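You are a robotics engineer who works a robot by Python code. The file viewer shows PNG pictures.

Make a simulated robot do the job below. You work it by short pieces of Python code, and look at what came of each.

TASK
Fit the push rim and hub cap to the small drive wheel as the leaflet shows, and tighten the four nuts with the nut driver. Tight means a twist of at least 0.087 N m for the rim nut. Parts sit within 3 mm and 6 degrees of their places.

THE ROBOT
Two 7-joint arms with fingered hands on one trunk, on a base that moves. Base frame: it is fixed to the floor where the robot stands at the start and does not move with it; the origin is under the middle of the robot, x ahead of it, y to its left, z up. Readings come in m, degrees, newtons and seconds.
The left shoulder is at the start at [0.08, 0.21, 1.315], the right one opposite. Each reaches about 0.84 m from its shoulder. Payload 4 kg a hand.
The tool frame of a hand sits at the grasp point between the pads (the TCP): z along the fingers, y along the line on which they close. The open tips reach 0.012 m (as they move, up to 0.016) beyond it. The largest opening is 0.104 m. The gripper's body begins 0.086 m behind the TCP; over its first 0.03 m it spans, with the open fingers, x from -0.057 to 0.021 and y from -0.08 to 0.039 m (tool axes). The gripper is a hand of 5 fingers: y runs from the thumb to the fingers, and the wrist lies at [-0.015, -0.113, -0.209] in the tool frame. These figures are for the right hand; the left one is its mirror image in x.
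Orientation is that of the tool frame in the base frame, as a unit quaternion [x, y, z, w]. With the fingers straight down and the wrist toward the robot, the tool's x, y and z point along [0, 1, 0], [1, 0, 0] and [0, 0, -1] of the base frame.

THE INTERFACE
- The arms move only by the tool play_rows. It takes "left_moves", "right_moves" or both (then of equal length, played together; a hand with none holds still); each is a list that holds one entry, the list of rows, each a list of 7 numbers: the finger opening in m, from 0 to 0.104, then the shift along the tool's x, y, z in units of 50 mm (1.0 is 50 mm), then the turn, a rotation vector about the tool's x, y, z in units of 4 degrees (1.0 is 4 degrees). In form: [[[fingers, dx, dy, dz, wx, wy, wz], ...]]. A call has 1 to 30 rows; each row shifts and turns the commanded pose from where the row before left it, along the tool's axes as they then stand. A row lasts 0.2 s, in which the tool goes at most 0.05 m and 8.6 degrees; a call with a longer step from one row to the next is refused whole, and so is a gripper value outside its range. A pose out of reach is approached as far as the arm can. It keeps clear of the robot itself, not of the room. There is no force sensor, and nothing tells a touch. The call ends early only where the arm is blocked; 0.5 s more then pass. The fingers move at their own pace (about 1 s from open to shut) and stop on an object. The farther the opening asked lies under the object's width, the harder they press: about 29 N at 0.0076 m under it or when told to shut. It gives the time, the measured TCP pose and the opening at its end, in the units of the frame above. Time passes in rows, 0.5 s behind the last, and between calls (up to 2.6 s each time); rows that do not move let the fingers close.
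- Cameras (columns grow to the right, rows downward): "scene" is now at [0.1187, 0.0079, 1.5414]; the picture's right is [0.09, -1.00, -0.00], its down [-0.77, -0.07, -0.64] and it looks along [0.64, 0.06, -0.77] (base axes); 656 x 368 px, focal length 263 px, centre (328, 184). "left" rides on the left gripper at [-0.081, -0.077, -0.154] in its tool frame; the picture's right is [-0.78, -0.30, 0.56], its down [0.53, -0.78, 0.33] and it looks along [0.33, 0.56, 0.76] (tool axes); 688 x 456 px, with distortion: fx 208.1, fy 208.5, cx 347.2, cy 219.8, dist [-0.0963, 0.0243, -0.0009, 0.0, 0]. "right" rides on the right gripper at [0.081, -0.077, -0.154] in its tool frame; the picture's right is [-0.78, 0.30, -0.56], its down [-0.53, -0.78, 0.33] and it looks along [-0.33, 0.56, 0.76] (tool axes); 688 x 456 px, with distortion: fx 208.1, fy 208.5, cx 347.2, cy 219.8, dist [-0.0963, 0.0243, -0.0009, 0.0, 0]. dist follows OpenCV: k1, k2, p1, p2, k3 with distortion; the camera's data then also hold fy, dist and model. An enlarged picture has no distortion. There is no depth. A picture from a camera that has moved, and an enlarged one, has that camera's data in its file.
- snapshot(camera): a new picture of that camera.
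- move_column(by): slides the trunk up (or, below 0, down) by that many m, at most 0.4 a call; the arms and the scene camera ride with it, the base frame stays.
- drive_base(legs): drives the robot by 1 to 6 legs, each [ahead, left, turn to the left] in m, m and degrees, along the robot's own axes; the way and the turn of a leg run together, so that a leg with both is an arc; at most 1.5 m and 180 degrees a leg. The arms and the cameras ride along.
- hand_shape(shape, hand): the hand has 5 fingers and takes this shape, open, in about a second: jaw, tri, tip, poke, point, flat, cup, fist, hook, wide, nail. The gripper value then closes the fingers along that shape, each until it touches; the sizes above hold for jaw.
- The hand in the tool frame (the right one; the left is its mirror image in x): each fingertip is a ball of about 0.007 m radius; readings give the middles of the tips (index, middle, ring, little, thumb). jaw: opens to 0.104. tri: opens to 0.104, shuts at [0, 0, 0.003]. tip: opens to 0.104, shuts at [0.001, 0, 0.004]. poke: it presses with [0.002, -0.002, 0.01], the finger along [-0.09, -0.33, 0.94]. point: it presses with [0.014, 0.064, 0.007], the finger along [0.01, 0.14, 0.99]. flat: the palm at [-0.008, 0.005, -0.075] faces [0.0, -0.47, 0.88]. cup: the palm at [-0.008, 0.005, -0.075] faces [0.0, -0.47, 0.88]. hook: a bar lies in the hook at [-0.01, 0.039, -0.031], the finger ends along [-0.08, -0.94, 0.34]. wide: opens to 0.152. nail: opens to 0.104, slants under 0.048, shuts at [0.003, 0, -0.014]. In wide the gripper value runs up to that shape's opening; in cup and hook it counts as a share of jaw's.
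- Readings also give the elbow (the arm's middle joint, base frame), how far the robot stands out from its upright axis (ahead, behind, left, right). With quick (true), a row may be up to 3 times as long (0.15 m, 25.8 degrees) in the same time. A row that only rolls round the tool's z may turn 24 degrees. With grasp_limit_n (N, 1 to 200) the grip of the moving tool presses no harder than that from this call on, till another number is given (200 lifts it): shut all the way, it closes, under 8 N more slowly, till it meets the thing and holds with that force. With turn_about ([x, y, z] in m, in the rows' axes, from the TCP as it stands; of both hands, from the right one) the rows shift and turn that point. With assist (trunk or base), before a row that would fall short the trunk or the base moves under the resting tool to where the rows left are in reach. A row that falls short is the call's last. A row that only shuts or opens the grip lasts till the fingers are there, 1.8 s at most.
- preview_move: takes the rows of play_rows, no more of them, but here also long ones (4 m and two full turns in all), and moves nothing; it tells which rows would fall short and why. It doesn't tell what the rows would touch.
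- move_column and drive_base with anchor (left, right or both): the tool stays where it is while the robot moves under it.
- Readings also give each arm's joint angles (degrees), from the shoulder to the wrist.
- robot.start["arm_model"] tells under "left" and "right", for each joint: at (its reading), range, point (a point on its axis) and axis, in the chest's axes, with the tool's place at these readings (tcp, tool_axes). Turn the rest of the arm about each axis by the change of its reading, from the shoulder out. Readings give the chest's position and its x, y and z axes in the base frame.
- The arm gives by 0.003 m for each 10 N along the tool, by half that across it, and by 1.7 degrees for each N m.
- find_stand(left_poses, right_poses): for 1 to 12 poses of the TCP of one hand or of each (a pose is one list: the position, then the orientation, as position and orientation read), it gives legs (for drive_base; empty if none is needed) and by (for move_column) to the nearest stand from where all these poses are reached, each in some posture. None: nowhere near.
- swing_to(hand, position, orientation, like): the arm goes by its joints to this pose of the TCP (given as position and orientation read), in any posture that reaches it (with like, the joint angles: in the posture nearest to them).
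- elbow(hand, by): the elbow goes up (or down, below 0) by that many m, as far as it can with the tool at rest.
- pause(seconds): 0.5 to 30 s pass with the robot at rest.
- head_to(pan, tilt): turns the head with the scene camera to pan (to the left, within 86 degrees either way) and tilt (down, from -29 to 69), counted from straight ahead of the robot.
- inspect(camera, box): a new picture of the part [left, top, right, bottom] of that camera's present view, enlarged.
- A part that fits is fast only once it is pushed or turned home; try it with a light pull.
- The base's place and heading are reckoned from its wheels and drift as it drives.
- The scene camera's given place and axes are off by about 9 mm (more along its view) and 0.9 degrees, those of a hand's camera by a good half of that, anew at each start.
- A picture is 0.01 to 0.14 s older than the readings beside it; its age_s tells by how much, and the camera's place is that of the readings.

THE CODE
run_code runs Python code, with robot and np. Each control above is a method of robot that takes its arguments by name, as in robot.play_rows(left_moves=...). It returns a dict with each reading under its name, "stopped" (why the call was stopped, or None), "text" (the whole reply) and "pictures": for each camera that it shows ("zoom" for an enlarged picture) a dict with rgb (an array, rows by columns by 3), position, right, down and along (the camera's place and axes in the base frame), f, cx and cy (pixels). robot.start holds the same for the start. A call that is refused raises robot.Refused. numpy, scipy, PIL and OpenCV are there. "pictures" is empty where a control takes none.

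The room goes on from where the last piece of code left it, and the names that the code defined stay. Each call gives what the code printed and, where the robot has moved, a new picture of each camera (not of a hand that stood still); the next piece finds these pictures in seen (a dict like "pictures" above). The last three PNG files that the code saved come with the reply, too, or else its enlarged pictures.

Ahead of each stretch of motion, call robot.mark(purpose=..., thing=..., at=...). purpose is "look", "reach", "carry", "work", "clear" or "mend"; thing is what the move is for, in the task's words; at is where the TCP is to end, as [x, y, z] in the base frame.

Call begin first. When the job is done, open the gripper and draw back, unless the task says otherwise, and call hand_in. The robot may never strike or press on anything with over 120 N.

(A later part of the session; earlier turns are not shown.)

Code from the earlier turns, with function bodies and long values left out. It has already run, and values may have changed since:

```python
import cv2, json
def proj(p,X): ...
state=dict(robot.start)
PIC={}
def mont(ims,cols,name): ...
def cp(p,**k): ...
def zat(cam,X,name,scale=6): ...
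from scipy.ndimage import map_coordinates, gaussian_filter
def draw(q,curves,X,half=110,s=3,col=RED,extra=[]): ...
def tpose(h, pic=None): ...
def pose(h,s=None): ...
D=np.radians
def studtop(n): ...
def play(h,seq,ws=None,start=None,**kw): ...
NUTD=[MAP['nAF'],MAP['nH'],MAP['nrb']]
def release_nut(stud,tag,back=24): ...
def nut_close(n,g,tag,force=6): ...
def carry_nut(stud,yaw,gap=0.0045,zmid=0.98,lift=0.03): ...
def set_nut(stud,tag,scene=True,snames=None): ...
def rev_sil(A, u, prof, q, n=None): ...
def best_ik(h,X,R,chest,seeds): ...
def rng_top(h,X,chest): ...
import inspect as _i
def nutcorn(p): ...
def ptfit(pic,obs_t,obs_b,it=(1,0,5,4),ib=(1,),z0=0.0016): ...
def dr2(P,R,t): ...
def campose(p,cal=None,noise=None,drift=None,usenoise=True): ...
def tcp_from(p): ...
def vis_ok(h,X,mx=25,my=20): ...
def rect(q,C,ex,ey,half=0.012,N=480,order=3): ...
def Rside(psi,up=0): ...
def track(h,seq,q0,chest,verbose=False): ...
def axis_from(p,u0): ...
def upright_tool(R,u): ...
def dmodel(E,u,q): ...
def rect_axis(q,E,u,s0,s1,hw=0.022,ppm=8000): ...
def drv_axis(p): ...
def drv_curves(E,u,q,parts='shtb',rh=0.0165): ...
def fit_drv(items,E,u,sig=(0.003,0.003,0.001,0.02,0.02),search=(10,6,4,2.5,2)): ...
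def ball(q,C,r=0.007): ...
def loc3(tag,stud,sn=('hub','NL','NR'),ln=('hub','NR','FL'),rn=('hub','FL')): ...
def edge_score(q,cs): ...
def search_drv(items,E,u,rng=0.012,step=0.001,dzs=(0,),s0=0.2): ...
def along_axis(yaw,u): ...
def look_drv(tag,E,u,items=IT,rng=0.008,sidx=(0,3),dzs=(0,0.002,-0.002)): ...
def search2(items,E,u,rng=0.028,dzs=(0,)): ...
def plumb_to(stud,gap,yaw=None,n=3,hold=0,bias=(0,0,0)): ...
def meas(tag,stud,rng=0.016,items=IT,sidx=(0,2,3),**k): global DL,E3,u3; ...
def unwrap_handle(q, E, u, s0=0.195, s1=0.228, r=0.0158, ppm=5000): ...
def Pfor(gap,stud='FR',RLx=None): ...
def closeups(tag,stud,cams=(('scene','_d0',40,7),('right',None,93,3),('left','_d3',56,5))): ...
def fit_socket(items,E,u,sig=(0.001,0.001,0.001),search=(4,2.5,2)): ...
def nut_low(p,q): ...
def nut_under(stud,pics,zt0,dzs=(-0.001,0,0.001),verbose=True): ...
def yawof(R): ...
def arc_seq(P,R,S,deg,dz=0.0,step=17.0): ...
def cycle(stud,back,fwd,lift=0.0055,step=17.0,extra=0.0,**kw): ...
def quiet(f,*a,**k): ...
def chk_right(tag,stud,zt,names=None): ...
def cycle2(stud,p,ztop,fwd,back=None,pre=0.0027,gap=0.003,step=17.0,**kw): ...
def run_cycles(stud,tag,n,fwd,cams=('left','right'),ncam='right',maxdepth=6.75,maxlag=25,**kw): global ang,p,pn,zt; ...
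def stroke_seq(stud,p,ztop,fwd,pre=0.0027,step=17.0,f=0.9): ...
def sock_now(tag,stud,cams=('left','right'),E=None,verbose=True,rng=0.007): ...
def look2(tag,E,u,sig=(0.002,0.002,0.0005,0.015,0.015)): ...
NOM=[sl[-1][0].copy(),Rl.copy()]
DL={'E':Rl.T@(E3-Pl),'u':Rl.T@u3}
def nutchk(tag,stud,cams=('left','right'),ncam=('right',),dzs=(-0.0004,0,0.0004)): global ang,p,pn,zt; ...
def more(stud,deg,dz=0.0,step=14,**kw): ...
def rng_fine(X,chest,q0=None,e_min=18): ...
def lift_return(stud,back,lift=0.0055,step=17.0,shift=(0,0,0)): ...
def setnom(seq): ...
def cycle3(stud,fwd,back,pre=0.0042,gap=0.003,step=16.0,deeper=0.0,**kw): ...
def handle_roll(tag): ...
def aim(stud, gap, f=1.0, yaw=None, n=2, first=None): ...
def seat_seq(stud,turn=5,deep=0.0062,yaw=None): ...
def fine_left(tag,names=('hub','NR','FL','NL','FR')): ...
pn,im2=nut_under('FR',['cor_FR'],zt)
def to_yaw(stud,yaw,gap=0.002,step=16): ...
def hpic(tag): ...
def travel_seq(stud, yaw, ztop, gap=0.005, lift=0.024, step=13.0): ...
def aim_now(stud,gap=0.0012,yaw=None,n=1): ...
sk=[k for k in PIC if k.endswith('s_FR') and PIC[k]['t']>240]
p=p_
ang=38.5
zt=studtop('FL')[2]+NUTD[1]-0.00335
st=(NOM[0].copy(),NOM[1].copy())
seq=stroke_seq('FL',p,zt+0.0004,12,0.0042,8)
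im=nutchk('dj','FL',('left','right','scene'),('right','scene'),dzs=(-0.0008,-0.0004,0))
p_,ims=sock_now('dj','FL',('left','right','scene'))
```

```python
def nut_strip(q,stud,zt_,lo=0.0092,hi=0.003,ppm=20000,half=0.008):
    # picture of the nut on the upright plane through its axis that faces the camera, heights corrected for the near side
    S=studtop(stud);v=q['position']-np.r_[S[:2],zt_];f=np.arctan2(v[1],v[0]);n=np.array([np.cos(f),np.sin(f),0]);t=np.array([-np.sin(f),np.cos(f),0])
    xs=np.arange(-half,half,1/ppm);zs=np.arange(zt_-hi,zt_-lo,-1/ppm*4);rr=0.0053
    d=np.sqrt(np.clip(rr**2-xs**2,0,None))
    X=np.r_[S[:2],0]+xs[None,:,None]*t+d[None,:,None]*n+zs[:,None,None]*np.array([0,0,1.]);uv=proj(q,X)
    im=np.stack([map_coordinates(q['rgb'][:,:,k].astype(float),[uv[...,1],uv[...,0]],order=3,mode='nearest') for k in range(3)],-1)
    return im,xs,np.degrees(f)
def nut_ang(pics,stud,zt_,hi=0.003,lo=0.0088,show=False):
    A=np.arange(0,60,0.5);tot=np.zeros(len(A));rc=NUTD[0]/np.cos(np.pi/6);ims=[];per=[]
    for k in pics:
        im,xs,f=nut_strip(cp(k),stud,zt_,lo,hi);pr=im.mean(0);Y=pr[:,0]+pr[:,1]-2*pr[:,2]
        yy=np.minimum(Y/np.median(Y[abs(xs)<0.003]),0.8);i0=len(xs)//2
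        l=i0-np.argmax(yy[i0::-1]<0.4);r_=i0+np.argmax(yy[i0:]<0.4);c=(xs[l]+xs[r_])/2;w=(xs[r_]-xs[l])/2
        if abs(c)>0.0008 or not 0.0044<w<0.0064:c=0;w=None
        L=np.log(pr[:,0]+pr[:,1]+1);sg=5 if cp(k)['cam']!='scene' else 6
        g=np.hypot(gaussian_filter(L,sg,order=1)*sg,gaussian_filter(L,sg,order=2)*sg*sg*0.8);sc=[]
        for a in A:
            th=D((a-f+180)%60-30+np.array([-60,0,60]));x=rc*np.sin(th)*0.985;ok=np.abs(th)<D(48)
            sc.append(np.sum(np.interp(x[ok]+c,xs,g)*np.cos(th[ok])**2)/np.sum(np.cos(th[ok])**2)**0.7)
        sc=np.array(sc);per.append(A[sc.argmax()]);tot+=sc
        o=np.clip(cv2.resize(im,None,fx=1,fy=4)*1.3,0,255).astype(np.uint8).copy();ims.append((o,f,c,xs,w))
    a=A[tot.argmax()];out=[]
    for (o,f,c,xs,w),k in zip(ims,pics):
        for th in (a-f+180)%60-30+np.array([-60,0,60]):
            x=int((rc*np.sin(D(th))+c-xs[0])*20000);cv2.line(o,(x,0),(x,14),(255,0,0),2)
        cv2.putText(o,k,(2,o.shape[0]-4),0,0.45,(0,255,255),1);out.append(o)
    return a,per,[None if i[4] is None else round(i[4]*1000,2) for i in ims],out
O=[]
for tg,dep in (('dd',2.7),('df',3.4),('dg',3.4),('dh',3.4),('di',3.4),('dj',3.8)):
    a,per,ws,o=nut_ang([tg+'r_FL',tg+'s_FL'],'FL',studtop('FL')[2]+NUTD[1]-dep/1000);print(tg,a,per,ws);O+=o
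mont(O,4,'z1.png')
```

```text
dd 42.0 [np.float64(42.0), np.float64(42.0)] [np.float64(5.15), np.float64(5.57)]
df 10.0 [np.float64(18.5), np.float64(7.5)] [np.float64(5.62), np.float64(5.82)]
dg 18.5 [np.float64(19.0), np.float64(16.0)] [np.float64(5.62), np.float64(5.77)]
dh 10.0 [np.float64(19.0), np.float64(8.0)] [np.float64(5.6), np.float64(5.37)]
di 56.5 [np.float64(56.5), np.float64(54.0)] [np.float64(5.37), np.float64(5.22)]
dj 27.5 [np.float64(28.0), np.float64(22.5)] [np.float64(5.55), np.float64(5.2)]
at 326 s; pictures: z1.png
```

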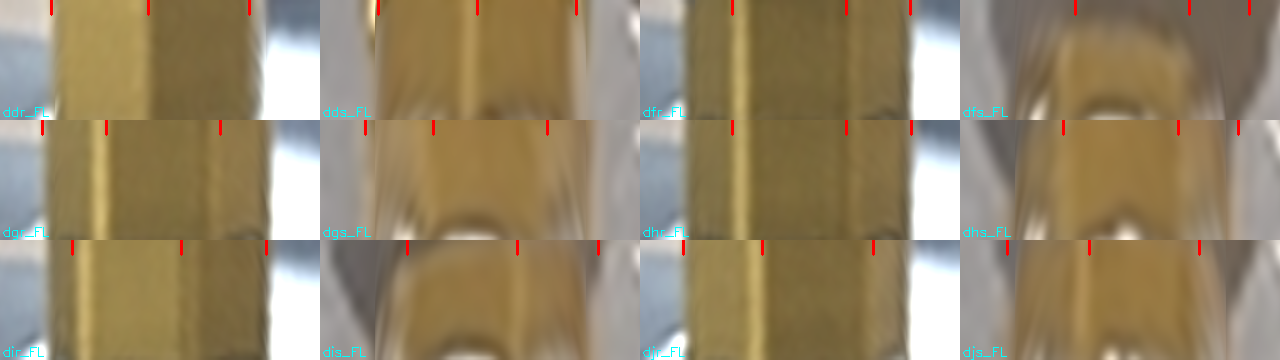

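```python
def nut_ang(pics,stud,zt_,hi=0.003,lo=0.0088,bev=4.0):
    A=np.arange(0,60,0.5);tot=np.zeros(len(A));ims=[];per=[];rb=NUTD[0]/np.cos(D(30-bev))
    for k in pics:
        q=cp(k);im,xs,f=nut_strip(q,stud,zt_,lo,hi);pr=im.mean(0);Y=pr[:,0]+pr[:,1]-2*pr[:,2]
        yy=np.minimum(Y/np.median(Y[abs(xs)<0.003]),0.8);i0=len(xs)//2
        l=i0-np.argmax(yy[i0::-1]<0.4);r_=i0+np.argmax(yy[i0:]<0.4);c=(xs[l]+xs[r_])/2;w=(xs[r_]-xs[l])/2
        if abs(c)>0.0008 or not 0.0044<w<0.0064:c=0
        L=np.log(pr[:,0]+pr[:,1]+1);pix=np.linalg.norm(q['position']-studtop(stud))/q['f'];sg=0.5*pix*20000;m=abs(xs-c)<0.0046;res=[]
        for a in A:
            th=(a-f+30)%60-30+np.array([-60,0,60]);e=np.sort(np.r_[th-bev,th+bev]);e=e[abs(e)<80]
            B=np.stack([np.ones(len(xs)),xs*10]+[0.5+0.5*erf((xs-c-rb*np.sin(D(x)))*20000/sg/1.414) for x in e],1)[m]
            lam=np.r_[0,1,np.full(len(e),0.05)];co=np.linalg.solve(B.T@B+np.diag(lam),B.T@L[m]);res.append(((B@co-L[m])**2).sum()+(lam*co**2).sum())
        res=np.array(res);sc=np.log(res+0.004);per.append(float(A[sc.argmin()]));tot+=sc*(1 if q['cam']!='scene' else 0.6)
        ims.append((np.clip(cv2.resize(im,None,fx=1,fy=100/im.shape[0])*1.3,0,255).astype(np.uint8).copy(),f,c,xs))
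    a=float(A[tot.argmin()]);out=[]
    for (o,f,c,xs),k in zip(ims,pics):
        for th in (a-f+30)%60-30+np.array([-60,0,60]):
            x=int((rb*np.sin(D(th))+c-xs[0])*20000);cv2.line(o,(x,0),(x,14),(255,0,0),2)
        cv2.putText(o,k+' %.1f'%a,(2,o.shape[0]-4),0,0.45,(0,255,255),1);out.append(o)
    return a,per,out
from scipy.special import erf
O=[]
for tg,dep in (('dd',2.7),('df',3.4),('dg',3.4),('dh',3.4),('di',3.4),('dj',3.8)):
    a,per,o=nut_ang([tg+'r_FL',tg+'s_FL'],'FL',studtop('FL')[2]+NUTD[1]-dep/1000);print(tg,a,per);O+=o
mont(O,4,'z1.png')
ks=sorted([k for k in PIC if k.endswith('r_FR') and PIC[k]['t']>200],key=lambda k:PIC[k]['t']);print([(k,PIC[k]['t']) for k in ks])
```

```text
dd 8.0 [16.5, 7.5]
df 43.5 [43.5, 33.0]
dg 43.5 [43.5, 46.0]
dh 43.5 [43.5, 39.0]
di 31.5 [31.5, 28.0]
dj 53.0 [53.5, 52.0]
[('bg0r_FR', 201.3), ('bhr_FR', 201.3), ('bir_FR', 203.6), ('bj0r_FR', 208.0), ('bk0r_FR', 212.3), ('bl0r_FR', 216.7), ('bl1r_FR', 220.9), ('bl2r_FR', 225.2), ('bmr_FR', 227.4), ('bnr_FR', 229.1), ('bor_FR', 230.2), ('bpr_FR', 231.4), ('bqr_FR', 233.8), ('brr_FR', 236.0), ('bsr_FR', 238.1), ('btr_FR', 239.8), ('bur_FR', 243.4), ('bv0r_FR', 248.1), ('bv1r_FR', 252.6), ('bv2r_FR', 257.5), ('bwr_FR', 259.1), ('bxr_FR', 260.3), ('byr_FR', 261.5), ('bzr_FR', 264.4), ('ca0r_FR', 269.1), ('ca1r_FR', 273.7), ('ca2r_FR', 278.2), ('cbr_FR', 280.8), ('ccr_FR', 281.7), ('cdr_FR', 284.3), ('cer_FR', 286.6), ('cfr_FR', 288.6), ('cgr_FR', 289.6), ('chr_FR', 290.5), ('cir_FR', 292.1), ('cjr_FR', 294.0), ('ckr_FR', 296.7), ('clr_FR', 299.7), ('cmr_FR', 302.0), ('cnr_FR', 302.9), ('cor_FR', 306.1), ('cpr_FR', 307.5), ('cqr_FR', 308.7), ('dbr_FR', 310.5), ('dcr_FR', 311.6)]
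at 326 s; pictures: z1.png
```

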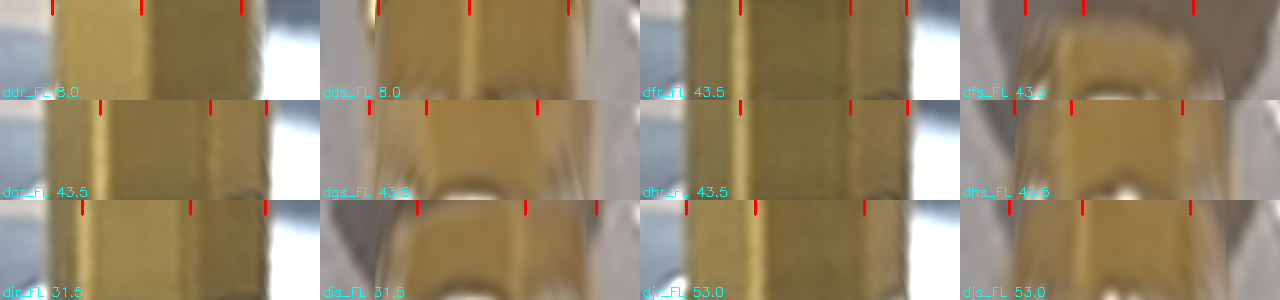

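```python
O=[]
for k in ks[1:]:
    kl=k[:-4]+'l_FR'
    if kl not in PIC:continue
    Pl,Rl=tpose('left',kl);yw=yawof(Rl);q=cp(k)
    # nut bottom from the yellow band
    S_=studtop('FR');im,xs,f=nut_strip(q,'FR',S_[2]+0.010,0.020,0.0);Y=(im[...,0]+im[...,1]-2*im[...,2])[:,abs(xs)<0.002].mean(1);zs=S_[2]+0.010-np.arange(len(Y))*0.0002
    m=Y>0.6*Y.max();z1,z0=zs[m].max(),zs[m].min()
    if z1-z0<0.002:print(k,'covered');continue
    zt_=z0+NUTD[1]
    a,per,o=nut_ang([k],'FR',zt_,hi=max(zt_-z1+0.0007,0.002),lo=NUTD[1]-0.0008);O+=o
    print(k,'yaw',round(yw,1),'depth',round((S_[2]-z0)*1000,1),'covered',round((zt_-z1)*1000,1),'ang',a,'phase',round((a-yw)%60,1))
mont(O,6,'z1.png')
```

```text
bhr_FR yaw -80.2 depth 2.2 covered 1.1 ang 9.5 phase 29.7
bir_FR yaw 38.6 depth 1.8 covered 0.5 ang 17.0 phase 38.4
bj0r_FR yaw 38.3 depth 2.8 covered 2.7 ang 34.0 phase 55.7
bk0r_FR yaw 38.5 depth 3.2 covered 3.5 ang 43.5 phase 5.0
bl0r_FR yaw 38.5 depth 3.0 covered 0.5 ang 48.5 phase 10.0
bl1r_FR yaw 38.5 depth 3.4 covered 0.7 ang 10.5 phase 32.0
bl2r_FR yaw 38.3 depth 3.8 covered 0.9 ang 51.5 phase 13.2
bmr_FR yaw -16.7 depth 4.2 covered 1.5 ang 58.5 phase 15.2
bnr_FR yaw -16.9 depth 4.2 covered 1.9 ang 54.5 phase 11.4
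bor_FR yaw -16.9 depth 4.2 covered 1.9 ang 55.0 phase 11.9
btr_FR yaw -16.9 depth 4.2 covered 3.1 ang 54.0 phase 10.9
bur_FR yaw 35.5 depth 4.2 covered 1.7 ang 5.0 phase 29.5
bv0r_FR yaw 35.4 depth 4.2 covered 0.3 ang 8.5 phase 33.1
bv1r_FR yaw 35.4 depth 4.6 covered 0.1 ang 6.5 phase 31.1
bv2r_FR yaw 35.4 depth 3.4 covered 1.1 ang 30.0 phase 54.6
bwr_FR yaw 5.2 depth 4.8 covered 3.1 ang 7.0 phase 1.8
bxr_FR yaw -34.6 depth 5.0 covered 6.5 ang 52.5 phase 27.1
byr_FR yaw -77.0 depth 5.0 covered 6.1 ang 7.0 phase 24.0
bzr_FR yaw 38.3 depth 5.2 covered 1.9 ang 1.5 phase 23.2
ca0r_FR yaw 38.5 depth 5.0 covered 0.3 ang 1.5 phase 23.0
ca1r_FR yaw 38.4 depth 5.6 covered 0.9 ang 2.5 phase 24.1
ca2r_FR yaw 38.4 depth 5.8 covered 0.5 ang 59.5 phase 21.1
cbr_FR yaw -23.7 depth 6.0 covered 1.7 ang 0.5 phase 24.2
ccr_FR yaw -23.6 depth 6.0 covered 1.1 ang 43.5 phase 7.1
cdr_FR yaw -83.4 depth 6.0 covered 2.5 ang 28.5 phase 51.9
cer_FR yaw 16.5 depth 6.2 covered 2.5 ang 30.0 phase 13.5
cfr_FR yaw -9.5 depth 6.0 covered 3.3 ang 28.5 phase 38.0
cgr_FR yaw 1.1 depth 6.0 covered 4.7 ang 28.5 phase 27.4
chr_FR covered
cir_FR covered
cjr_FR covered
ckr_FR yaw 38.4 depth 6.4 covered 1.3 ang 7.5 phase 29.1
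clr_FR yaw -23.8 depth 6.6 covered 8.3 ang 7.0 phase 30.8
cmr_FR yaw -83.8 depth 6.6 covered 8.3 ang 11.5 phase 35.3
cnr_FR yaw -83.7 depth 6.4 covered 8.1 ang 9.0 phase 32.7
cor_FR yaw 39.2 depth 5.8 covered 0.3 ang 10.0 phase 30.8
cpr_FR yaw -14.0 depth 6.2 covered 0.1 ang 9.0 phase 23.0
cqr_FR yaw -16.9 depth 6.6 covered 7.1 ang 9.5 phase 26.4
dbr_FR yaw -82.5 depth 6.4 covered 7.5 ang 27.0 phase 49.5
dcr_FR yaw -61.7 depth 6.4 covered 7.3 ang 31.5 phase 33.2
at 326 s; pictures: z1.png
```

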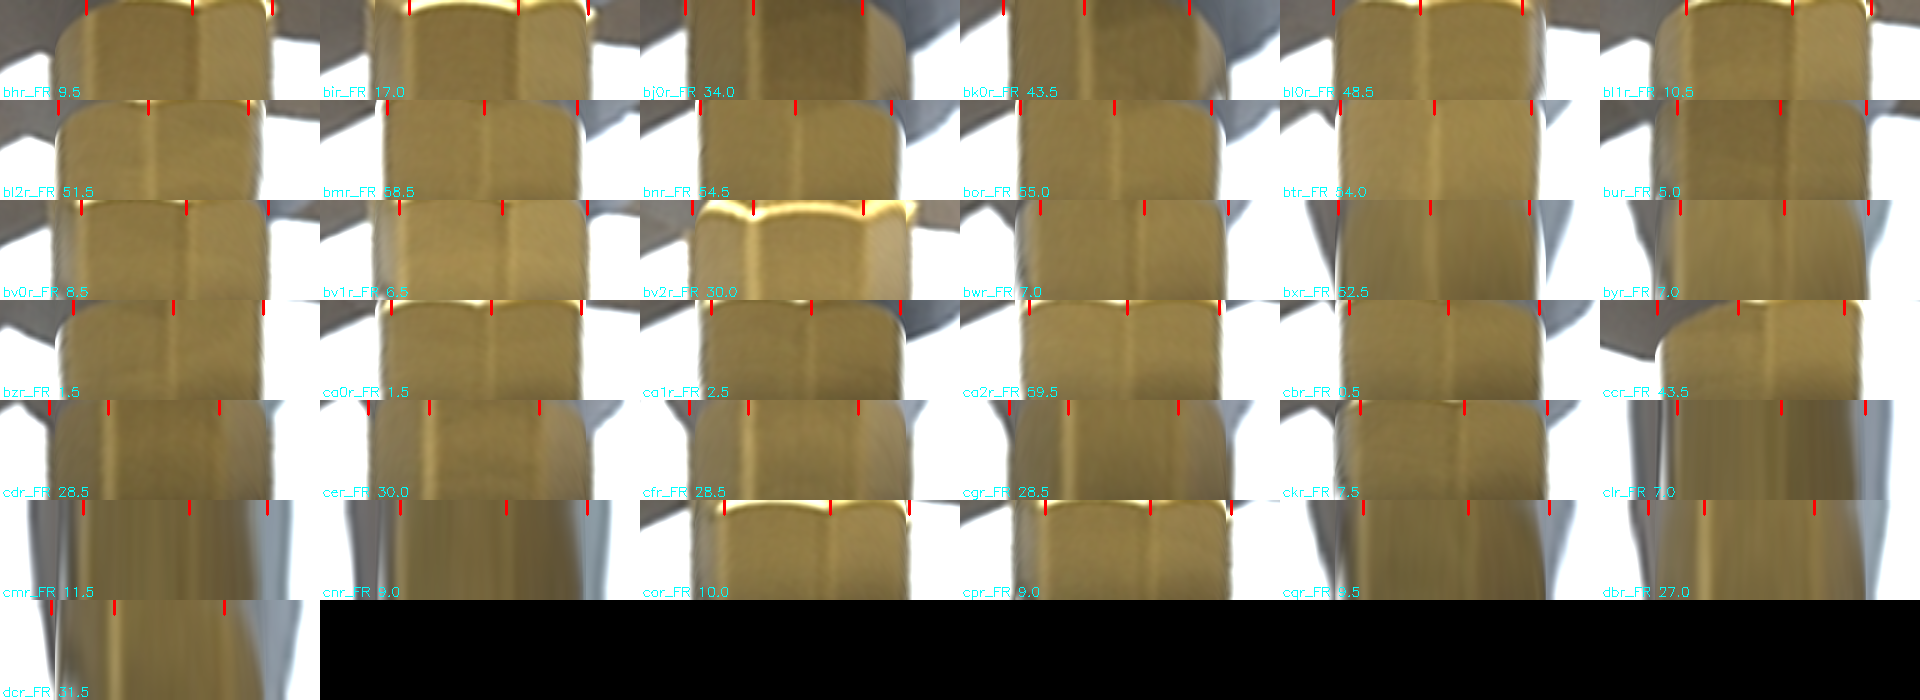

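```python
PH=23.5
def nchk(tag,stud,cams=('left','right','scene'),ncam=('right','scene'),dzs=(-0.0006,-0.0003,0,0.0003),angle=True):
    global p,zt,ang,pn,IMS
    S=studtop(stud)
    p,im=sock_now(tag,stud,cams,verbose=False);Pl,Rl=pose('left');DL['E']=Rl.T@(p-Pl)
    pics=[f'{tag}{c[0]}_{stud}' for c in ncam]
    pn,im2=nut_under(stud,pics[:1],zt,dzs=dzs,verbose=False);zt=pn[2];cov=zt-p[2]
    a,per,o=nut_ang(pics if cov<0.001 else pics[:1],stud,zt,hi=min(max(0.003,cov+0.0032),0.008),lo=0.0092)
    da=(ang-a)%60;ang=a;dep=(S[2]-zt+NUTD[1])*1000;IMS=im+im2+o
    print(tag,'yaw',round(yawof(Rl),1),'depth',round(dep,2),'ang',a,per,'turned',round(da,1),'phase',round((a-yawof(Rl))%60,1),'socket',((p-S)*1000).round(1),'cover',round(cov*1000,1),'hand-nom',((Pl-NOM[0])*1000).round(1),'DL',(DL['E']*1000).round(1),'t',state['t'])
def back_to(stud,yaw,lift):
    st=(NOM[0].copy(),NOM[1].copy());seq=lift_return(stud,yaw-yawof(pose('left')[1]),lift,17);setnom(seq);return play('left',seq,start=st,quick=True)
ang=53.0
back_to('FL',89.5,0.0042+0.0035)
nchk('dk','FL');mont(IMS,3,'z1.png');print(state['left_joint angles'])
```

```text
dk yaw 89.5 depth 3.81 ang 52.5 [52.5, 55.0] turned 0.5 phase 23.0 socket [-1.7 -1.7 10.1] cover -3.6 hand-nom [ 0.4 -0.7  1.7] DL [ -4.1  -2.7 185.5] t 329.6
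[-16.3, 56.8, -19.8, 41.7, -17.5, -113.2, 109.1]
at 330 s; pictures: scene, left, z1.png
```

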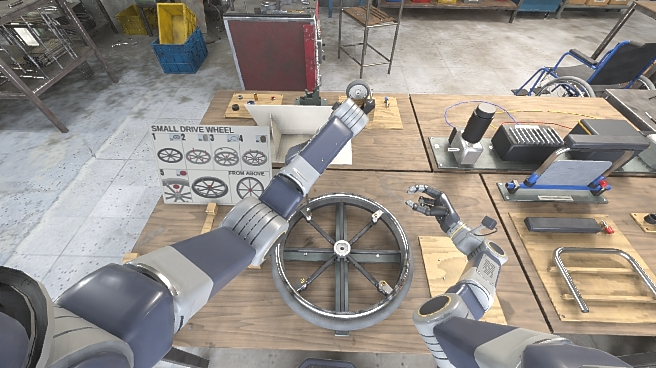

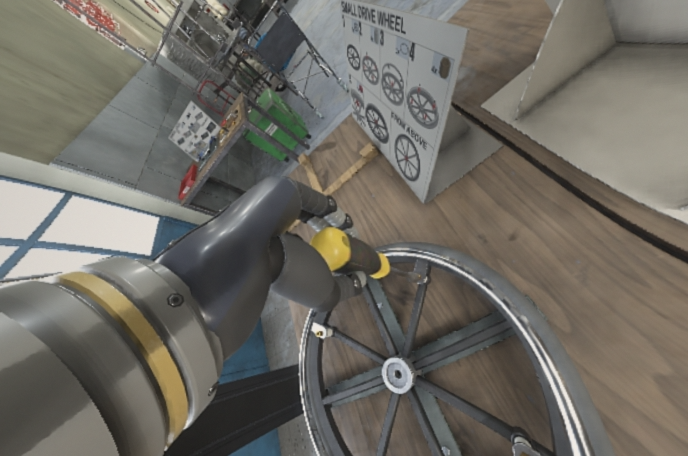

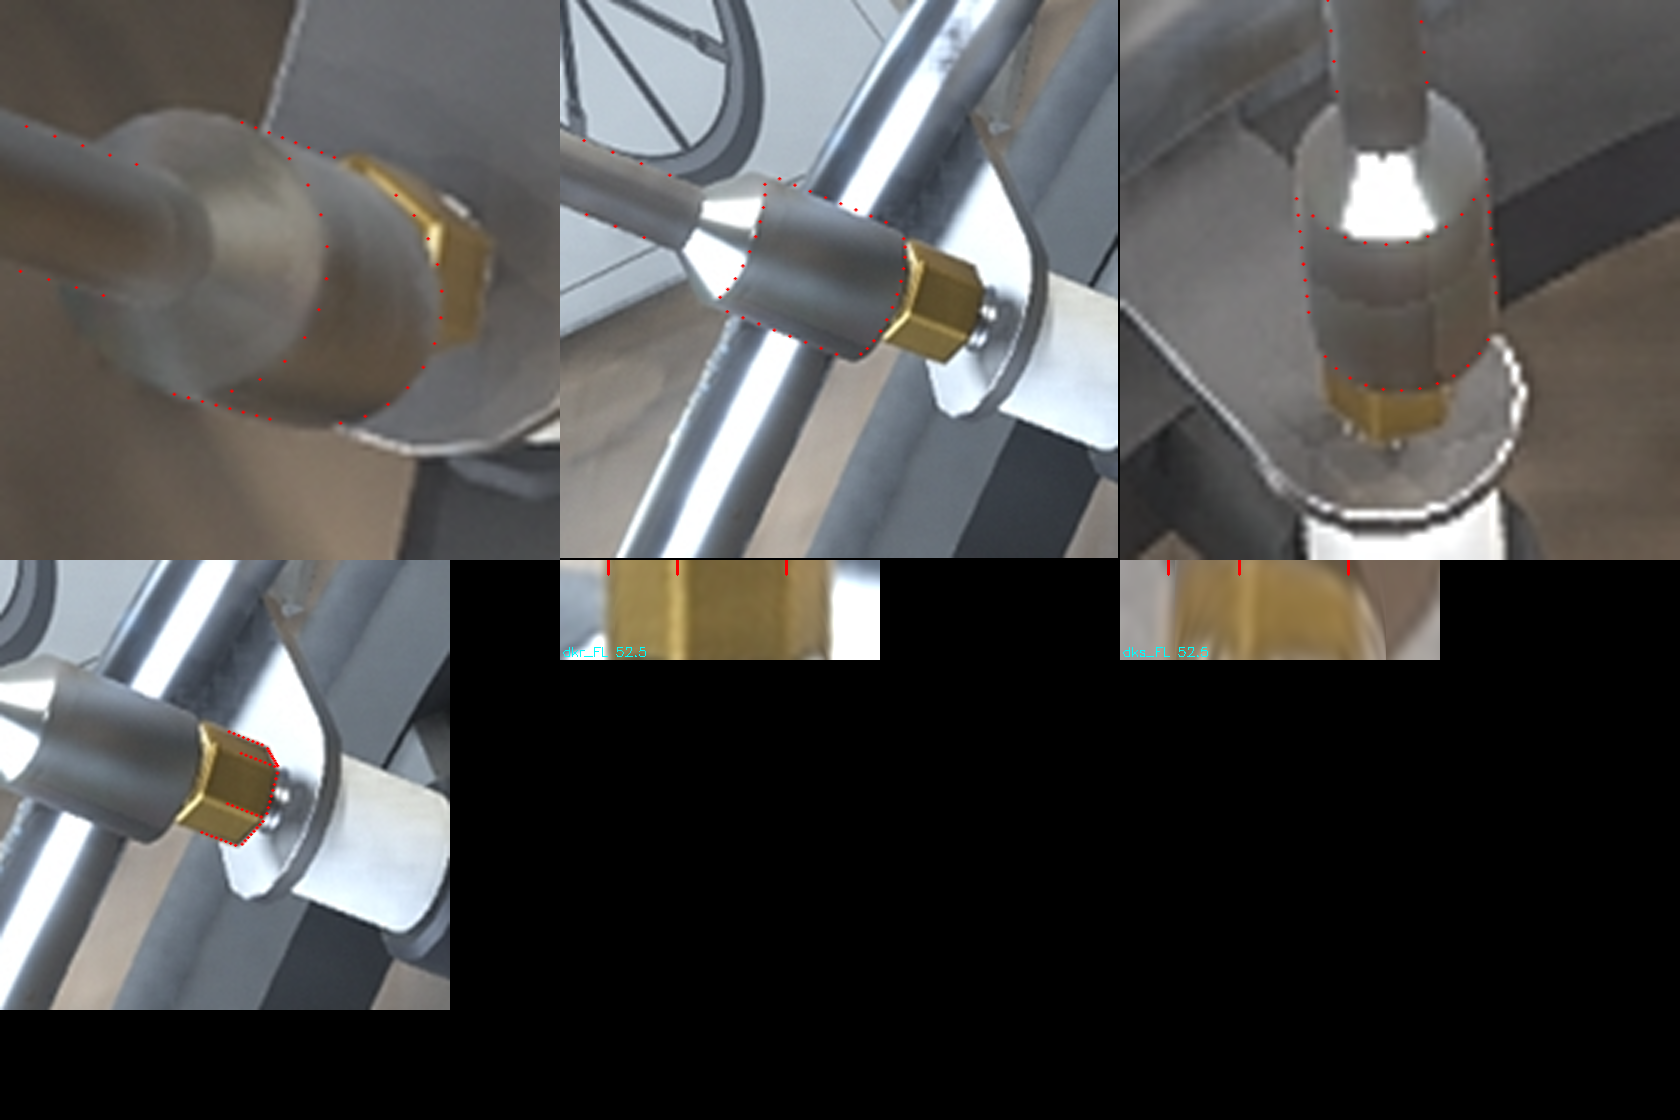

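```python
def stroke2(stud,fwd,pre=0.0042,step=16.0,yaw=None,f=0.9):
    S=studtop(stud);Pn,R2=aim(stud,0.001,f=f,yaw=yaw);off=np.linalg.norm((S-p)[:2]);gap=p[2]-zt-0.0004
    up=np.array([0,0,max(gap-0.001,0)])
    rows=[(Pn+0.6*up,R2),(Pn,R2)] if off>0.0012 else [(Pn,R2)]
    P2=Pn-[0,0,0.001+pre]
    return rows+[(P2,R2)]+arc_seq(P2,R2,S,-fwd,dz=-0.001*fwd/360,step=step)
def run(seq):
    st=(NOM[0].copy(),NOM[1].copy());setnom(seq)
    for i in range(0,len(seq),30):
        r=play('left',seq[i:i+30],start=st if i==0 else seq[i-1],quick=True)
        if r.get('stopped'):break
    return r
run(stroke2('FL',183.5))
nchk('dl','FL');mont(IMS,3,'z1.png');print(state['left_fingertips'])
```

```text
dl yaw -93.8 depth 4.43 ang 59.0 [59.0] turned 53.5 phase 32.8 socket [-0.3 -0.   0.9] cover 4.9 hand-nom [-1.5  1.9  0.6] DL [ -4.8   0.5 185.6] t 333.7
[[-0.0088, 0.0169, 0.0041], [0.0083, 0.0142, 0.0039], [0.0249, -0.0047, -0.0648], [0.0374, -0.0061, -0.0703], [-0.0005, -0.0231, 0.0027]]
at 334 s; pictures: scene, left, z1.png
```

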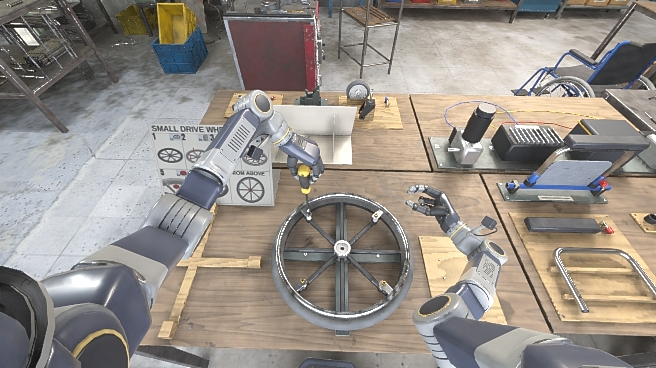

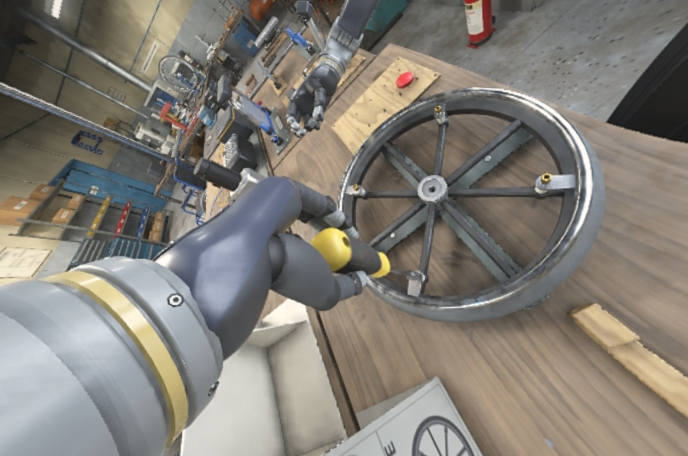

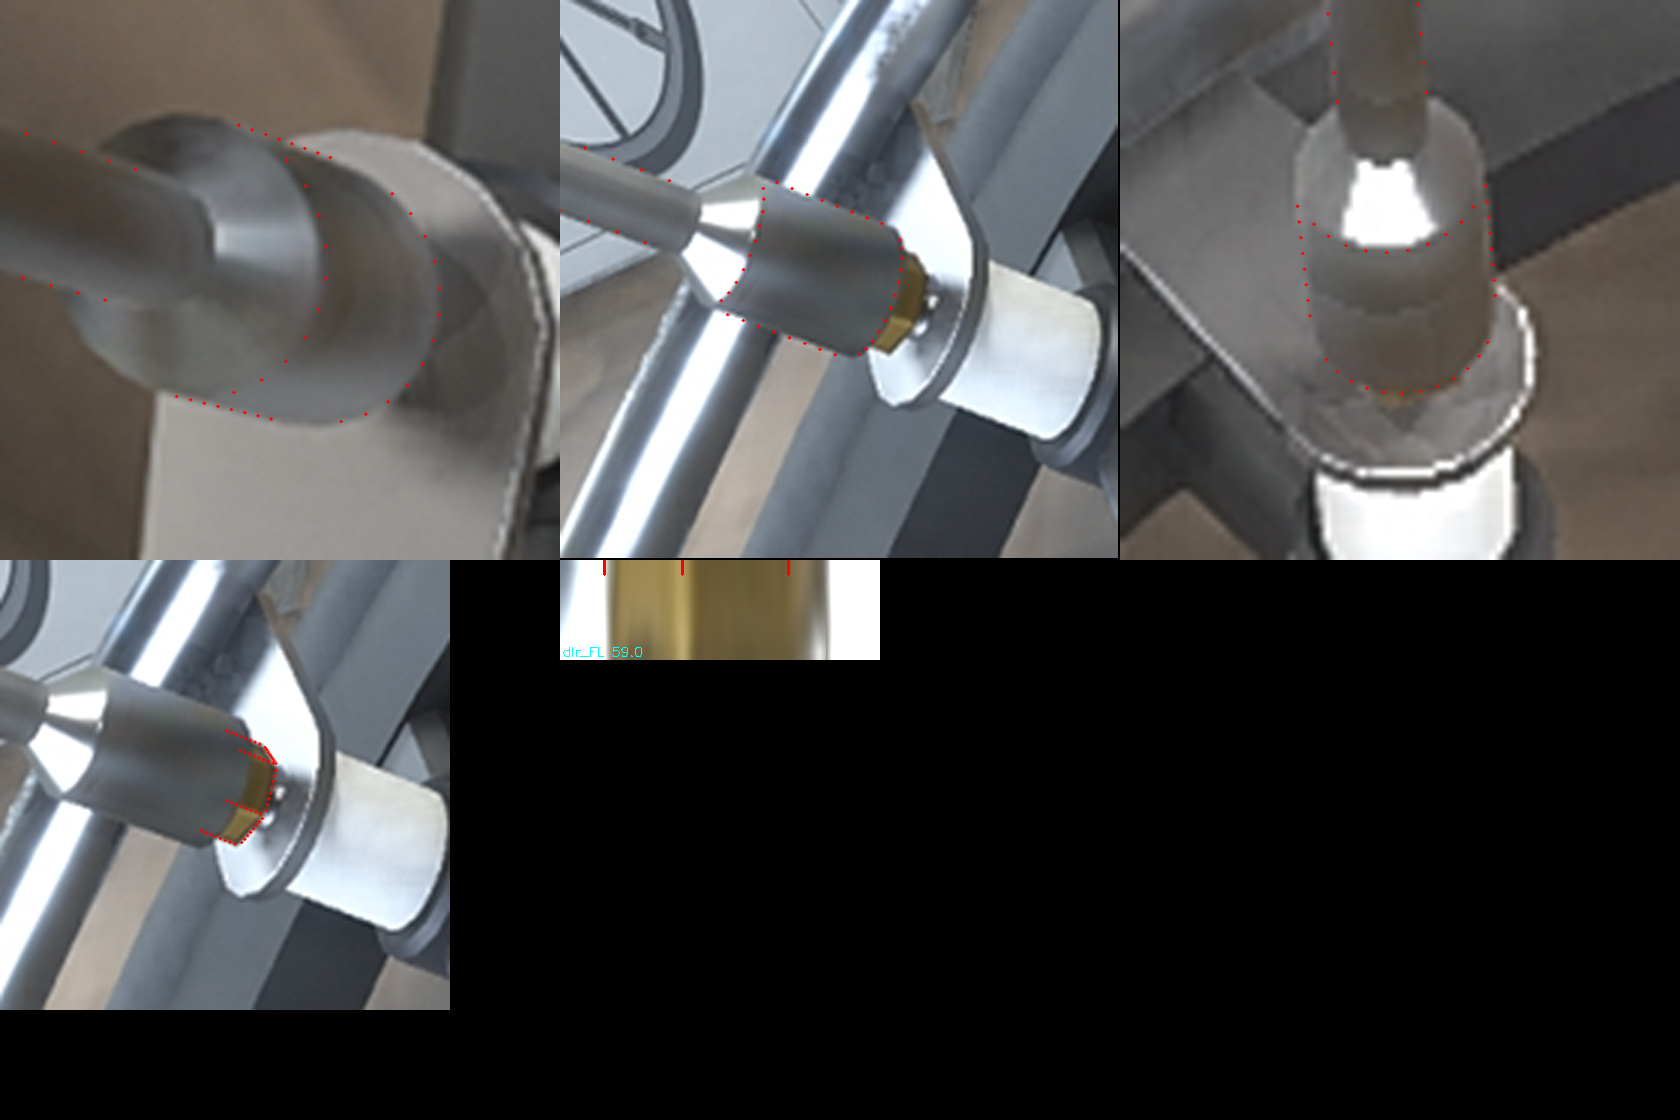

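```python
ang=52.5
back_to('FL',89.7,0.0042+0.0035)
nchk('dm','FL');mont(IMS,3,'z1.png')
def near_yaw(ang,y0,ph=None):
    ph=PH if ph is None else ph
    return y0+((ang-ph-y0+30)%60-30)
def cyc(stud,yend,ystart,pre=0.0042,gap=0.003,step=16.5):
    y=near_yaw(ang,yawof(pose('left')[1]));seq=stroke2(stud,y-yend,pre,step,yaw=y);st=(NOM[0].copy(),NOM[1].copy());setnom(seq)
    seq+=lift_return(stud,ystart-yend,pre+gap,17.5);NOM[0],NOM[1]=st;return run(seq)
```

```text
dm yaw 89.3 depth 4.44 ang 57.0 [57.0, 0.5] turned 55.5 phase 27.7 socket [ 1.4 -1.7  7.9] cover -2.1 hand-nom [ 1.6 -0.9  0.9] DL [ -5.   -3.4 186.6] t 337.5
at 338 s; pictures: scene, left, z1.png
```

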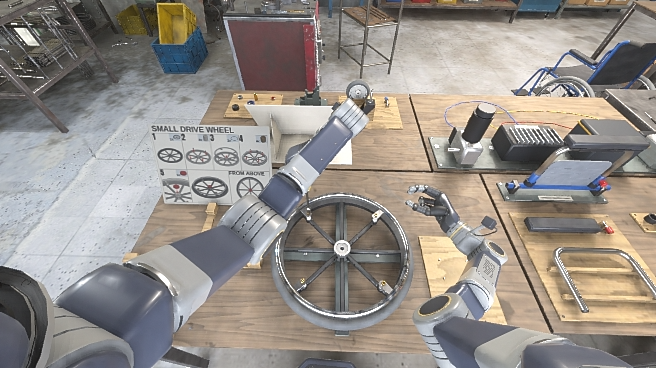

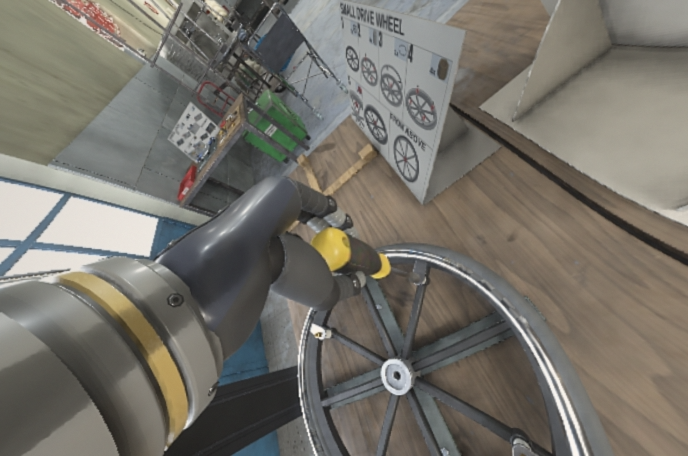

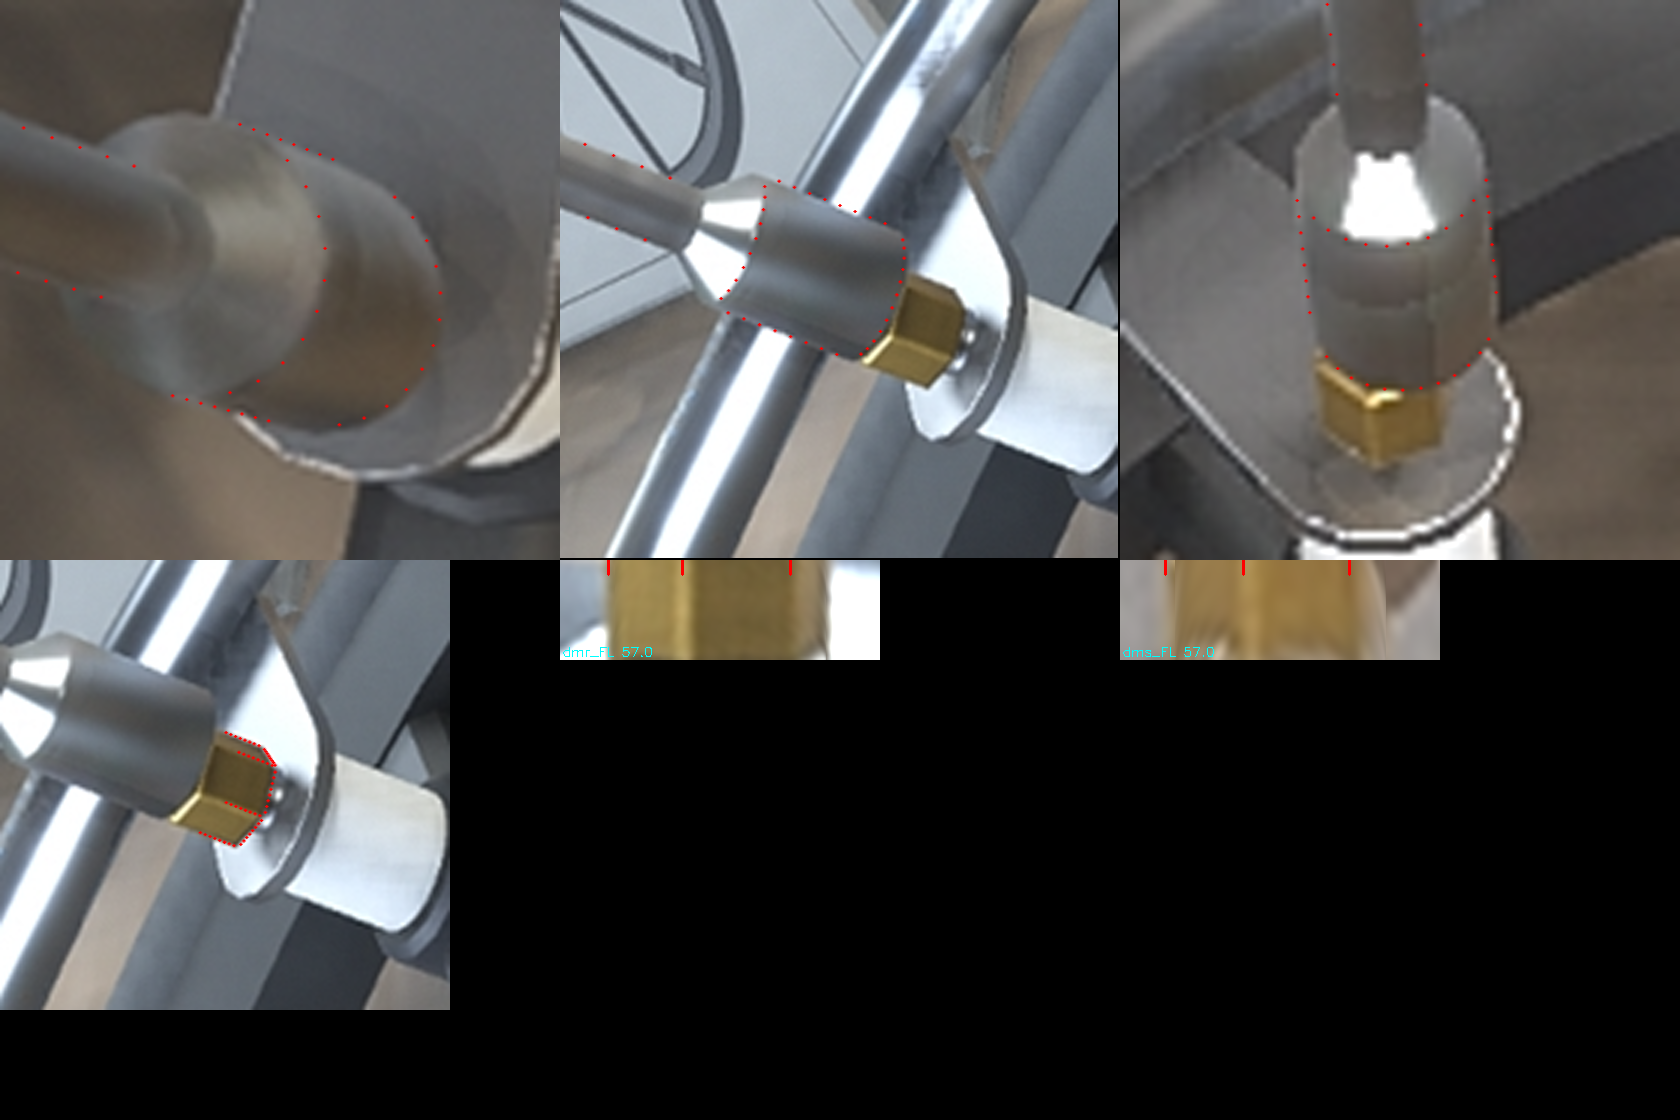

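```python
b4=hpic('dm');zat('scene',p+[0,0,0.19],'dm_hS',6)
mont([PIC['dh_hb']['rgb'],b4,PIC['dh_hR']['rgb'],PIC['dm_hR']['rgb']],2,'z1.png');print(state['left_fingertips'],state['left_width'])
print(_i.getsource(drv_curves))
```

```text
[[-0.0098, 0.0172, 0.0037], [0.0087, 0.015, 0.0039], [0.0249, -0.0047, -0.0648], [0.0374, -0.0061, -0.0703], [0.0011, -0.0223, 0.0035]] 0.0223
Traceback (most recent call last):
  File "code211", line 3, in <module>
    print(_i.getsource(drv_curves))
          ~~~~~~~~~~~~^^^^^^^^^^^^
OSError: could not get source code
at 338 s; pictures: z1.png
```

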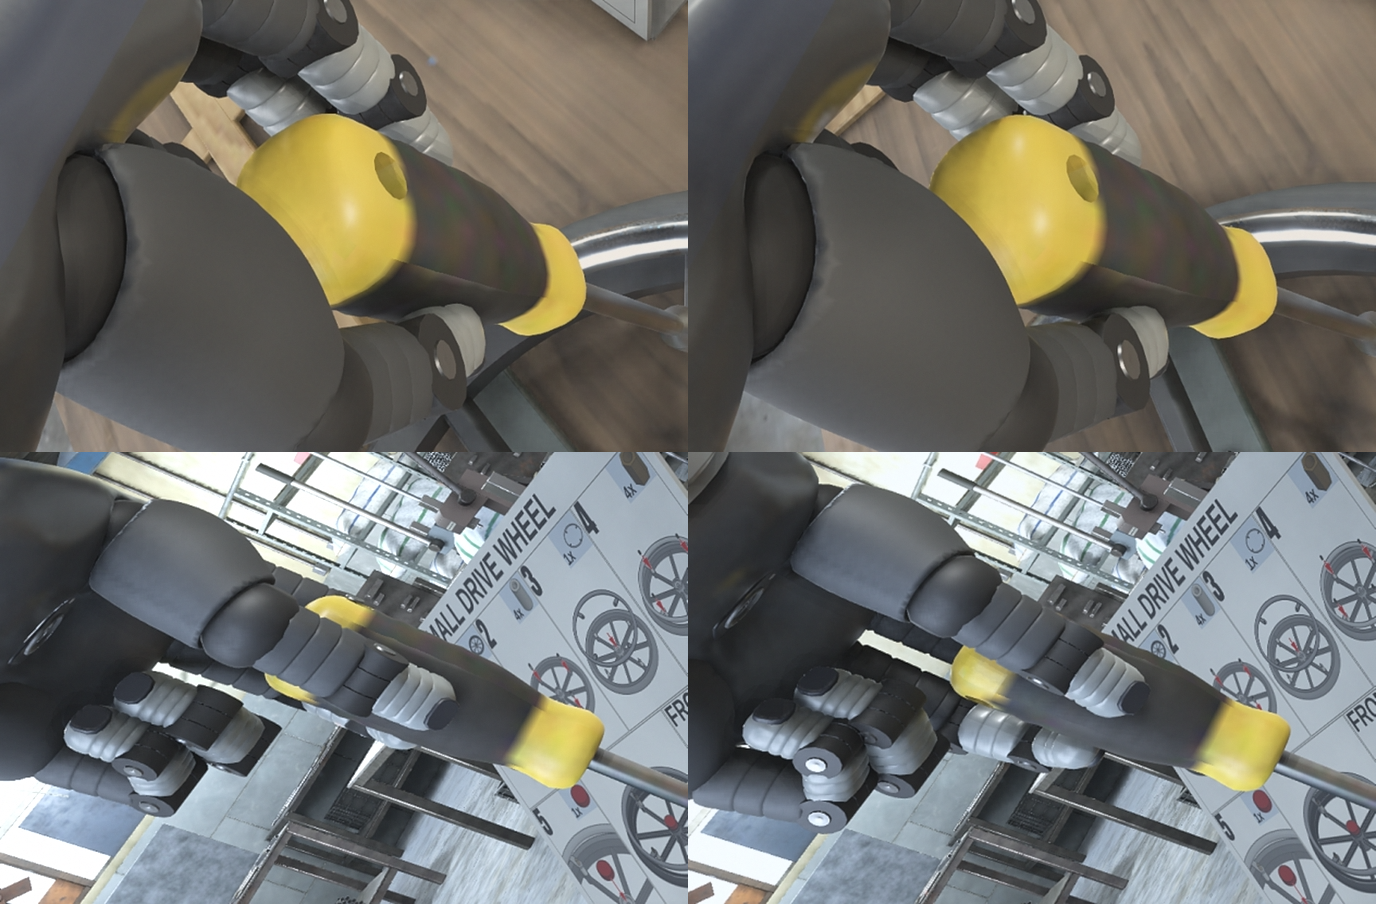

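```python
PH=25.0
for i in range(3):
    r=cyc('FL',-97,88.5)
    if r.get('stopped'):break
    d0=zt;nchk(f'dn{i}','FL')
    if d0-zt<0.0002 or np.linalg.norm((p-studtop('FL'))[:2])>0.004:print('check');break
mont(IMS,3,'z1.png');print(state['left_fingertips'],state['left_width'],state['left_joint angles'])
```

```text
dn0 yaw 88.6 depth 4.86 ang 52.0 [52.0, 53.5] turned 5.0 phase 23.4 socket [ 0.9 -0.9  8.9] cover -3.5 hand-nom [ 0.6 -1.2  1.7] DL [ -5.9  -4.6 187.2] t 343.9
dn1 yaw 88.9 depth 5.34 ang 50.0 [50.0, 48.0] turned 2.0 phase 21.1 socket [-0.  -0.3  8. ] cover -3.0 hand-nom [ 1.4 -0.7  2.2] DL [ -6.2  -5.7 188. ] t 350.1
dn2 yaw 88.1 depth 5.81 ang 49.5 [49.5, 13.0] turned 0.5 phase 21.4 socket [-4.   0.1  7.2] cover -2.8 hand-nom [ 1.2 -1.1  2. ] DL [ -2.2  -5.2 188.5] t 356.0
[[-0.0086, 0.0173, 0.0035], [0.0092, 0.0141, 0.0032], [0.0249, -0.0047, -0.0648], [0.0374, -0.0061, -0.0703], [0.0001, -0.0225, 0.0028]] 0.0233 [-14.9, 57.3, -24.9, 41.8, -14.1, -113.5, 109.4]
at 356 s; pictures: scene, z1.png
```

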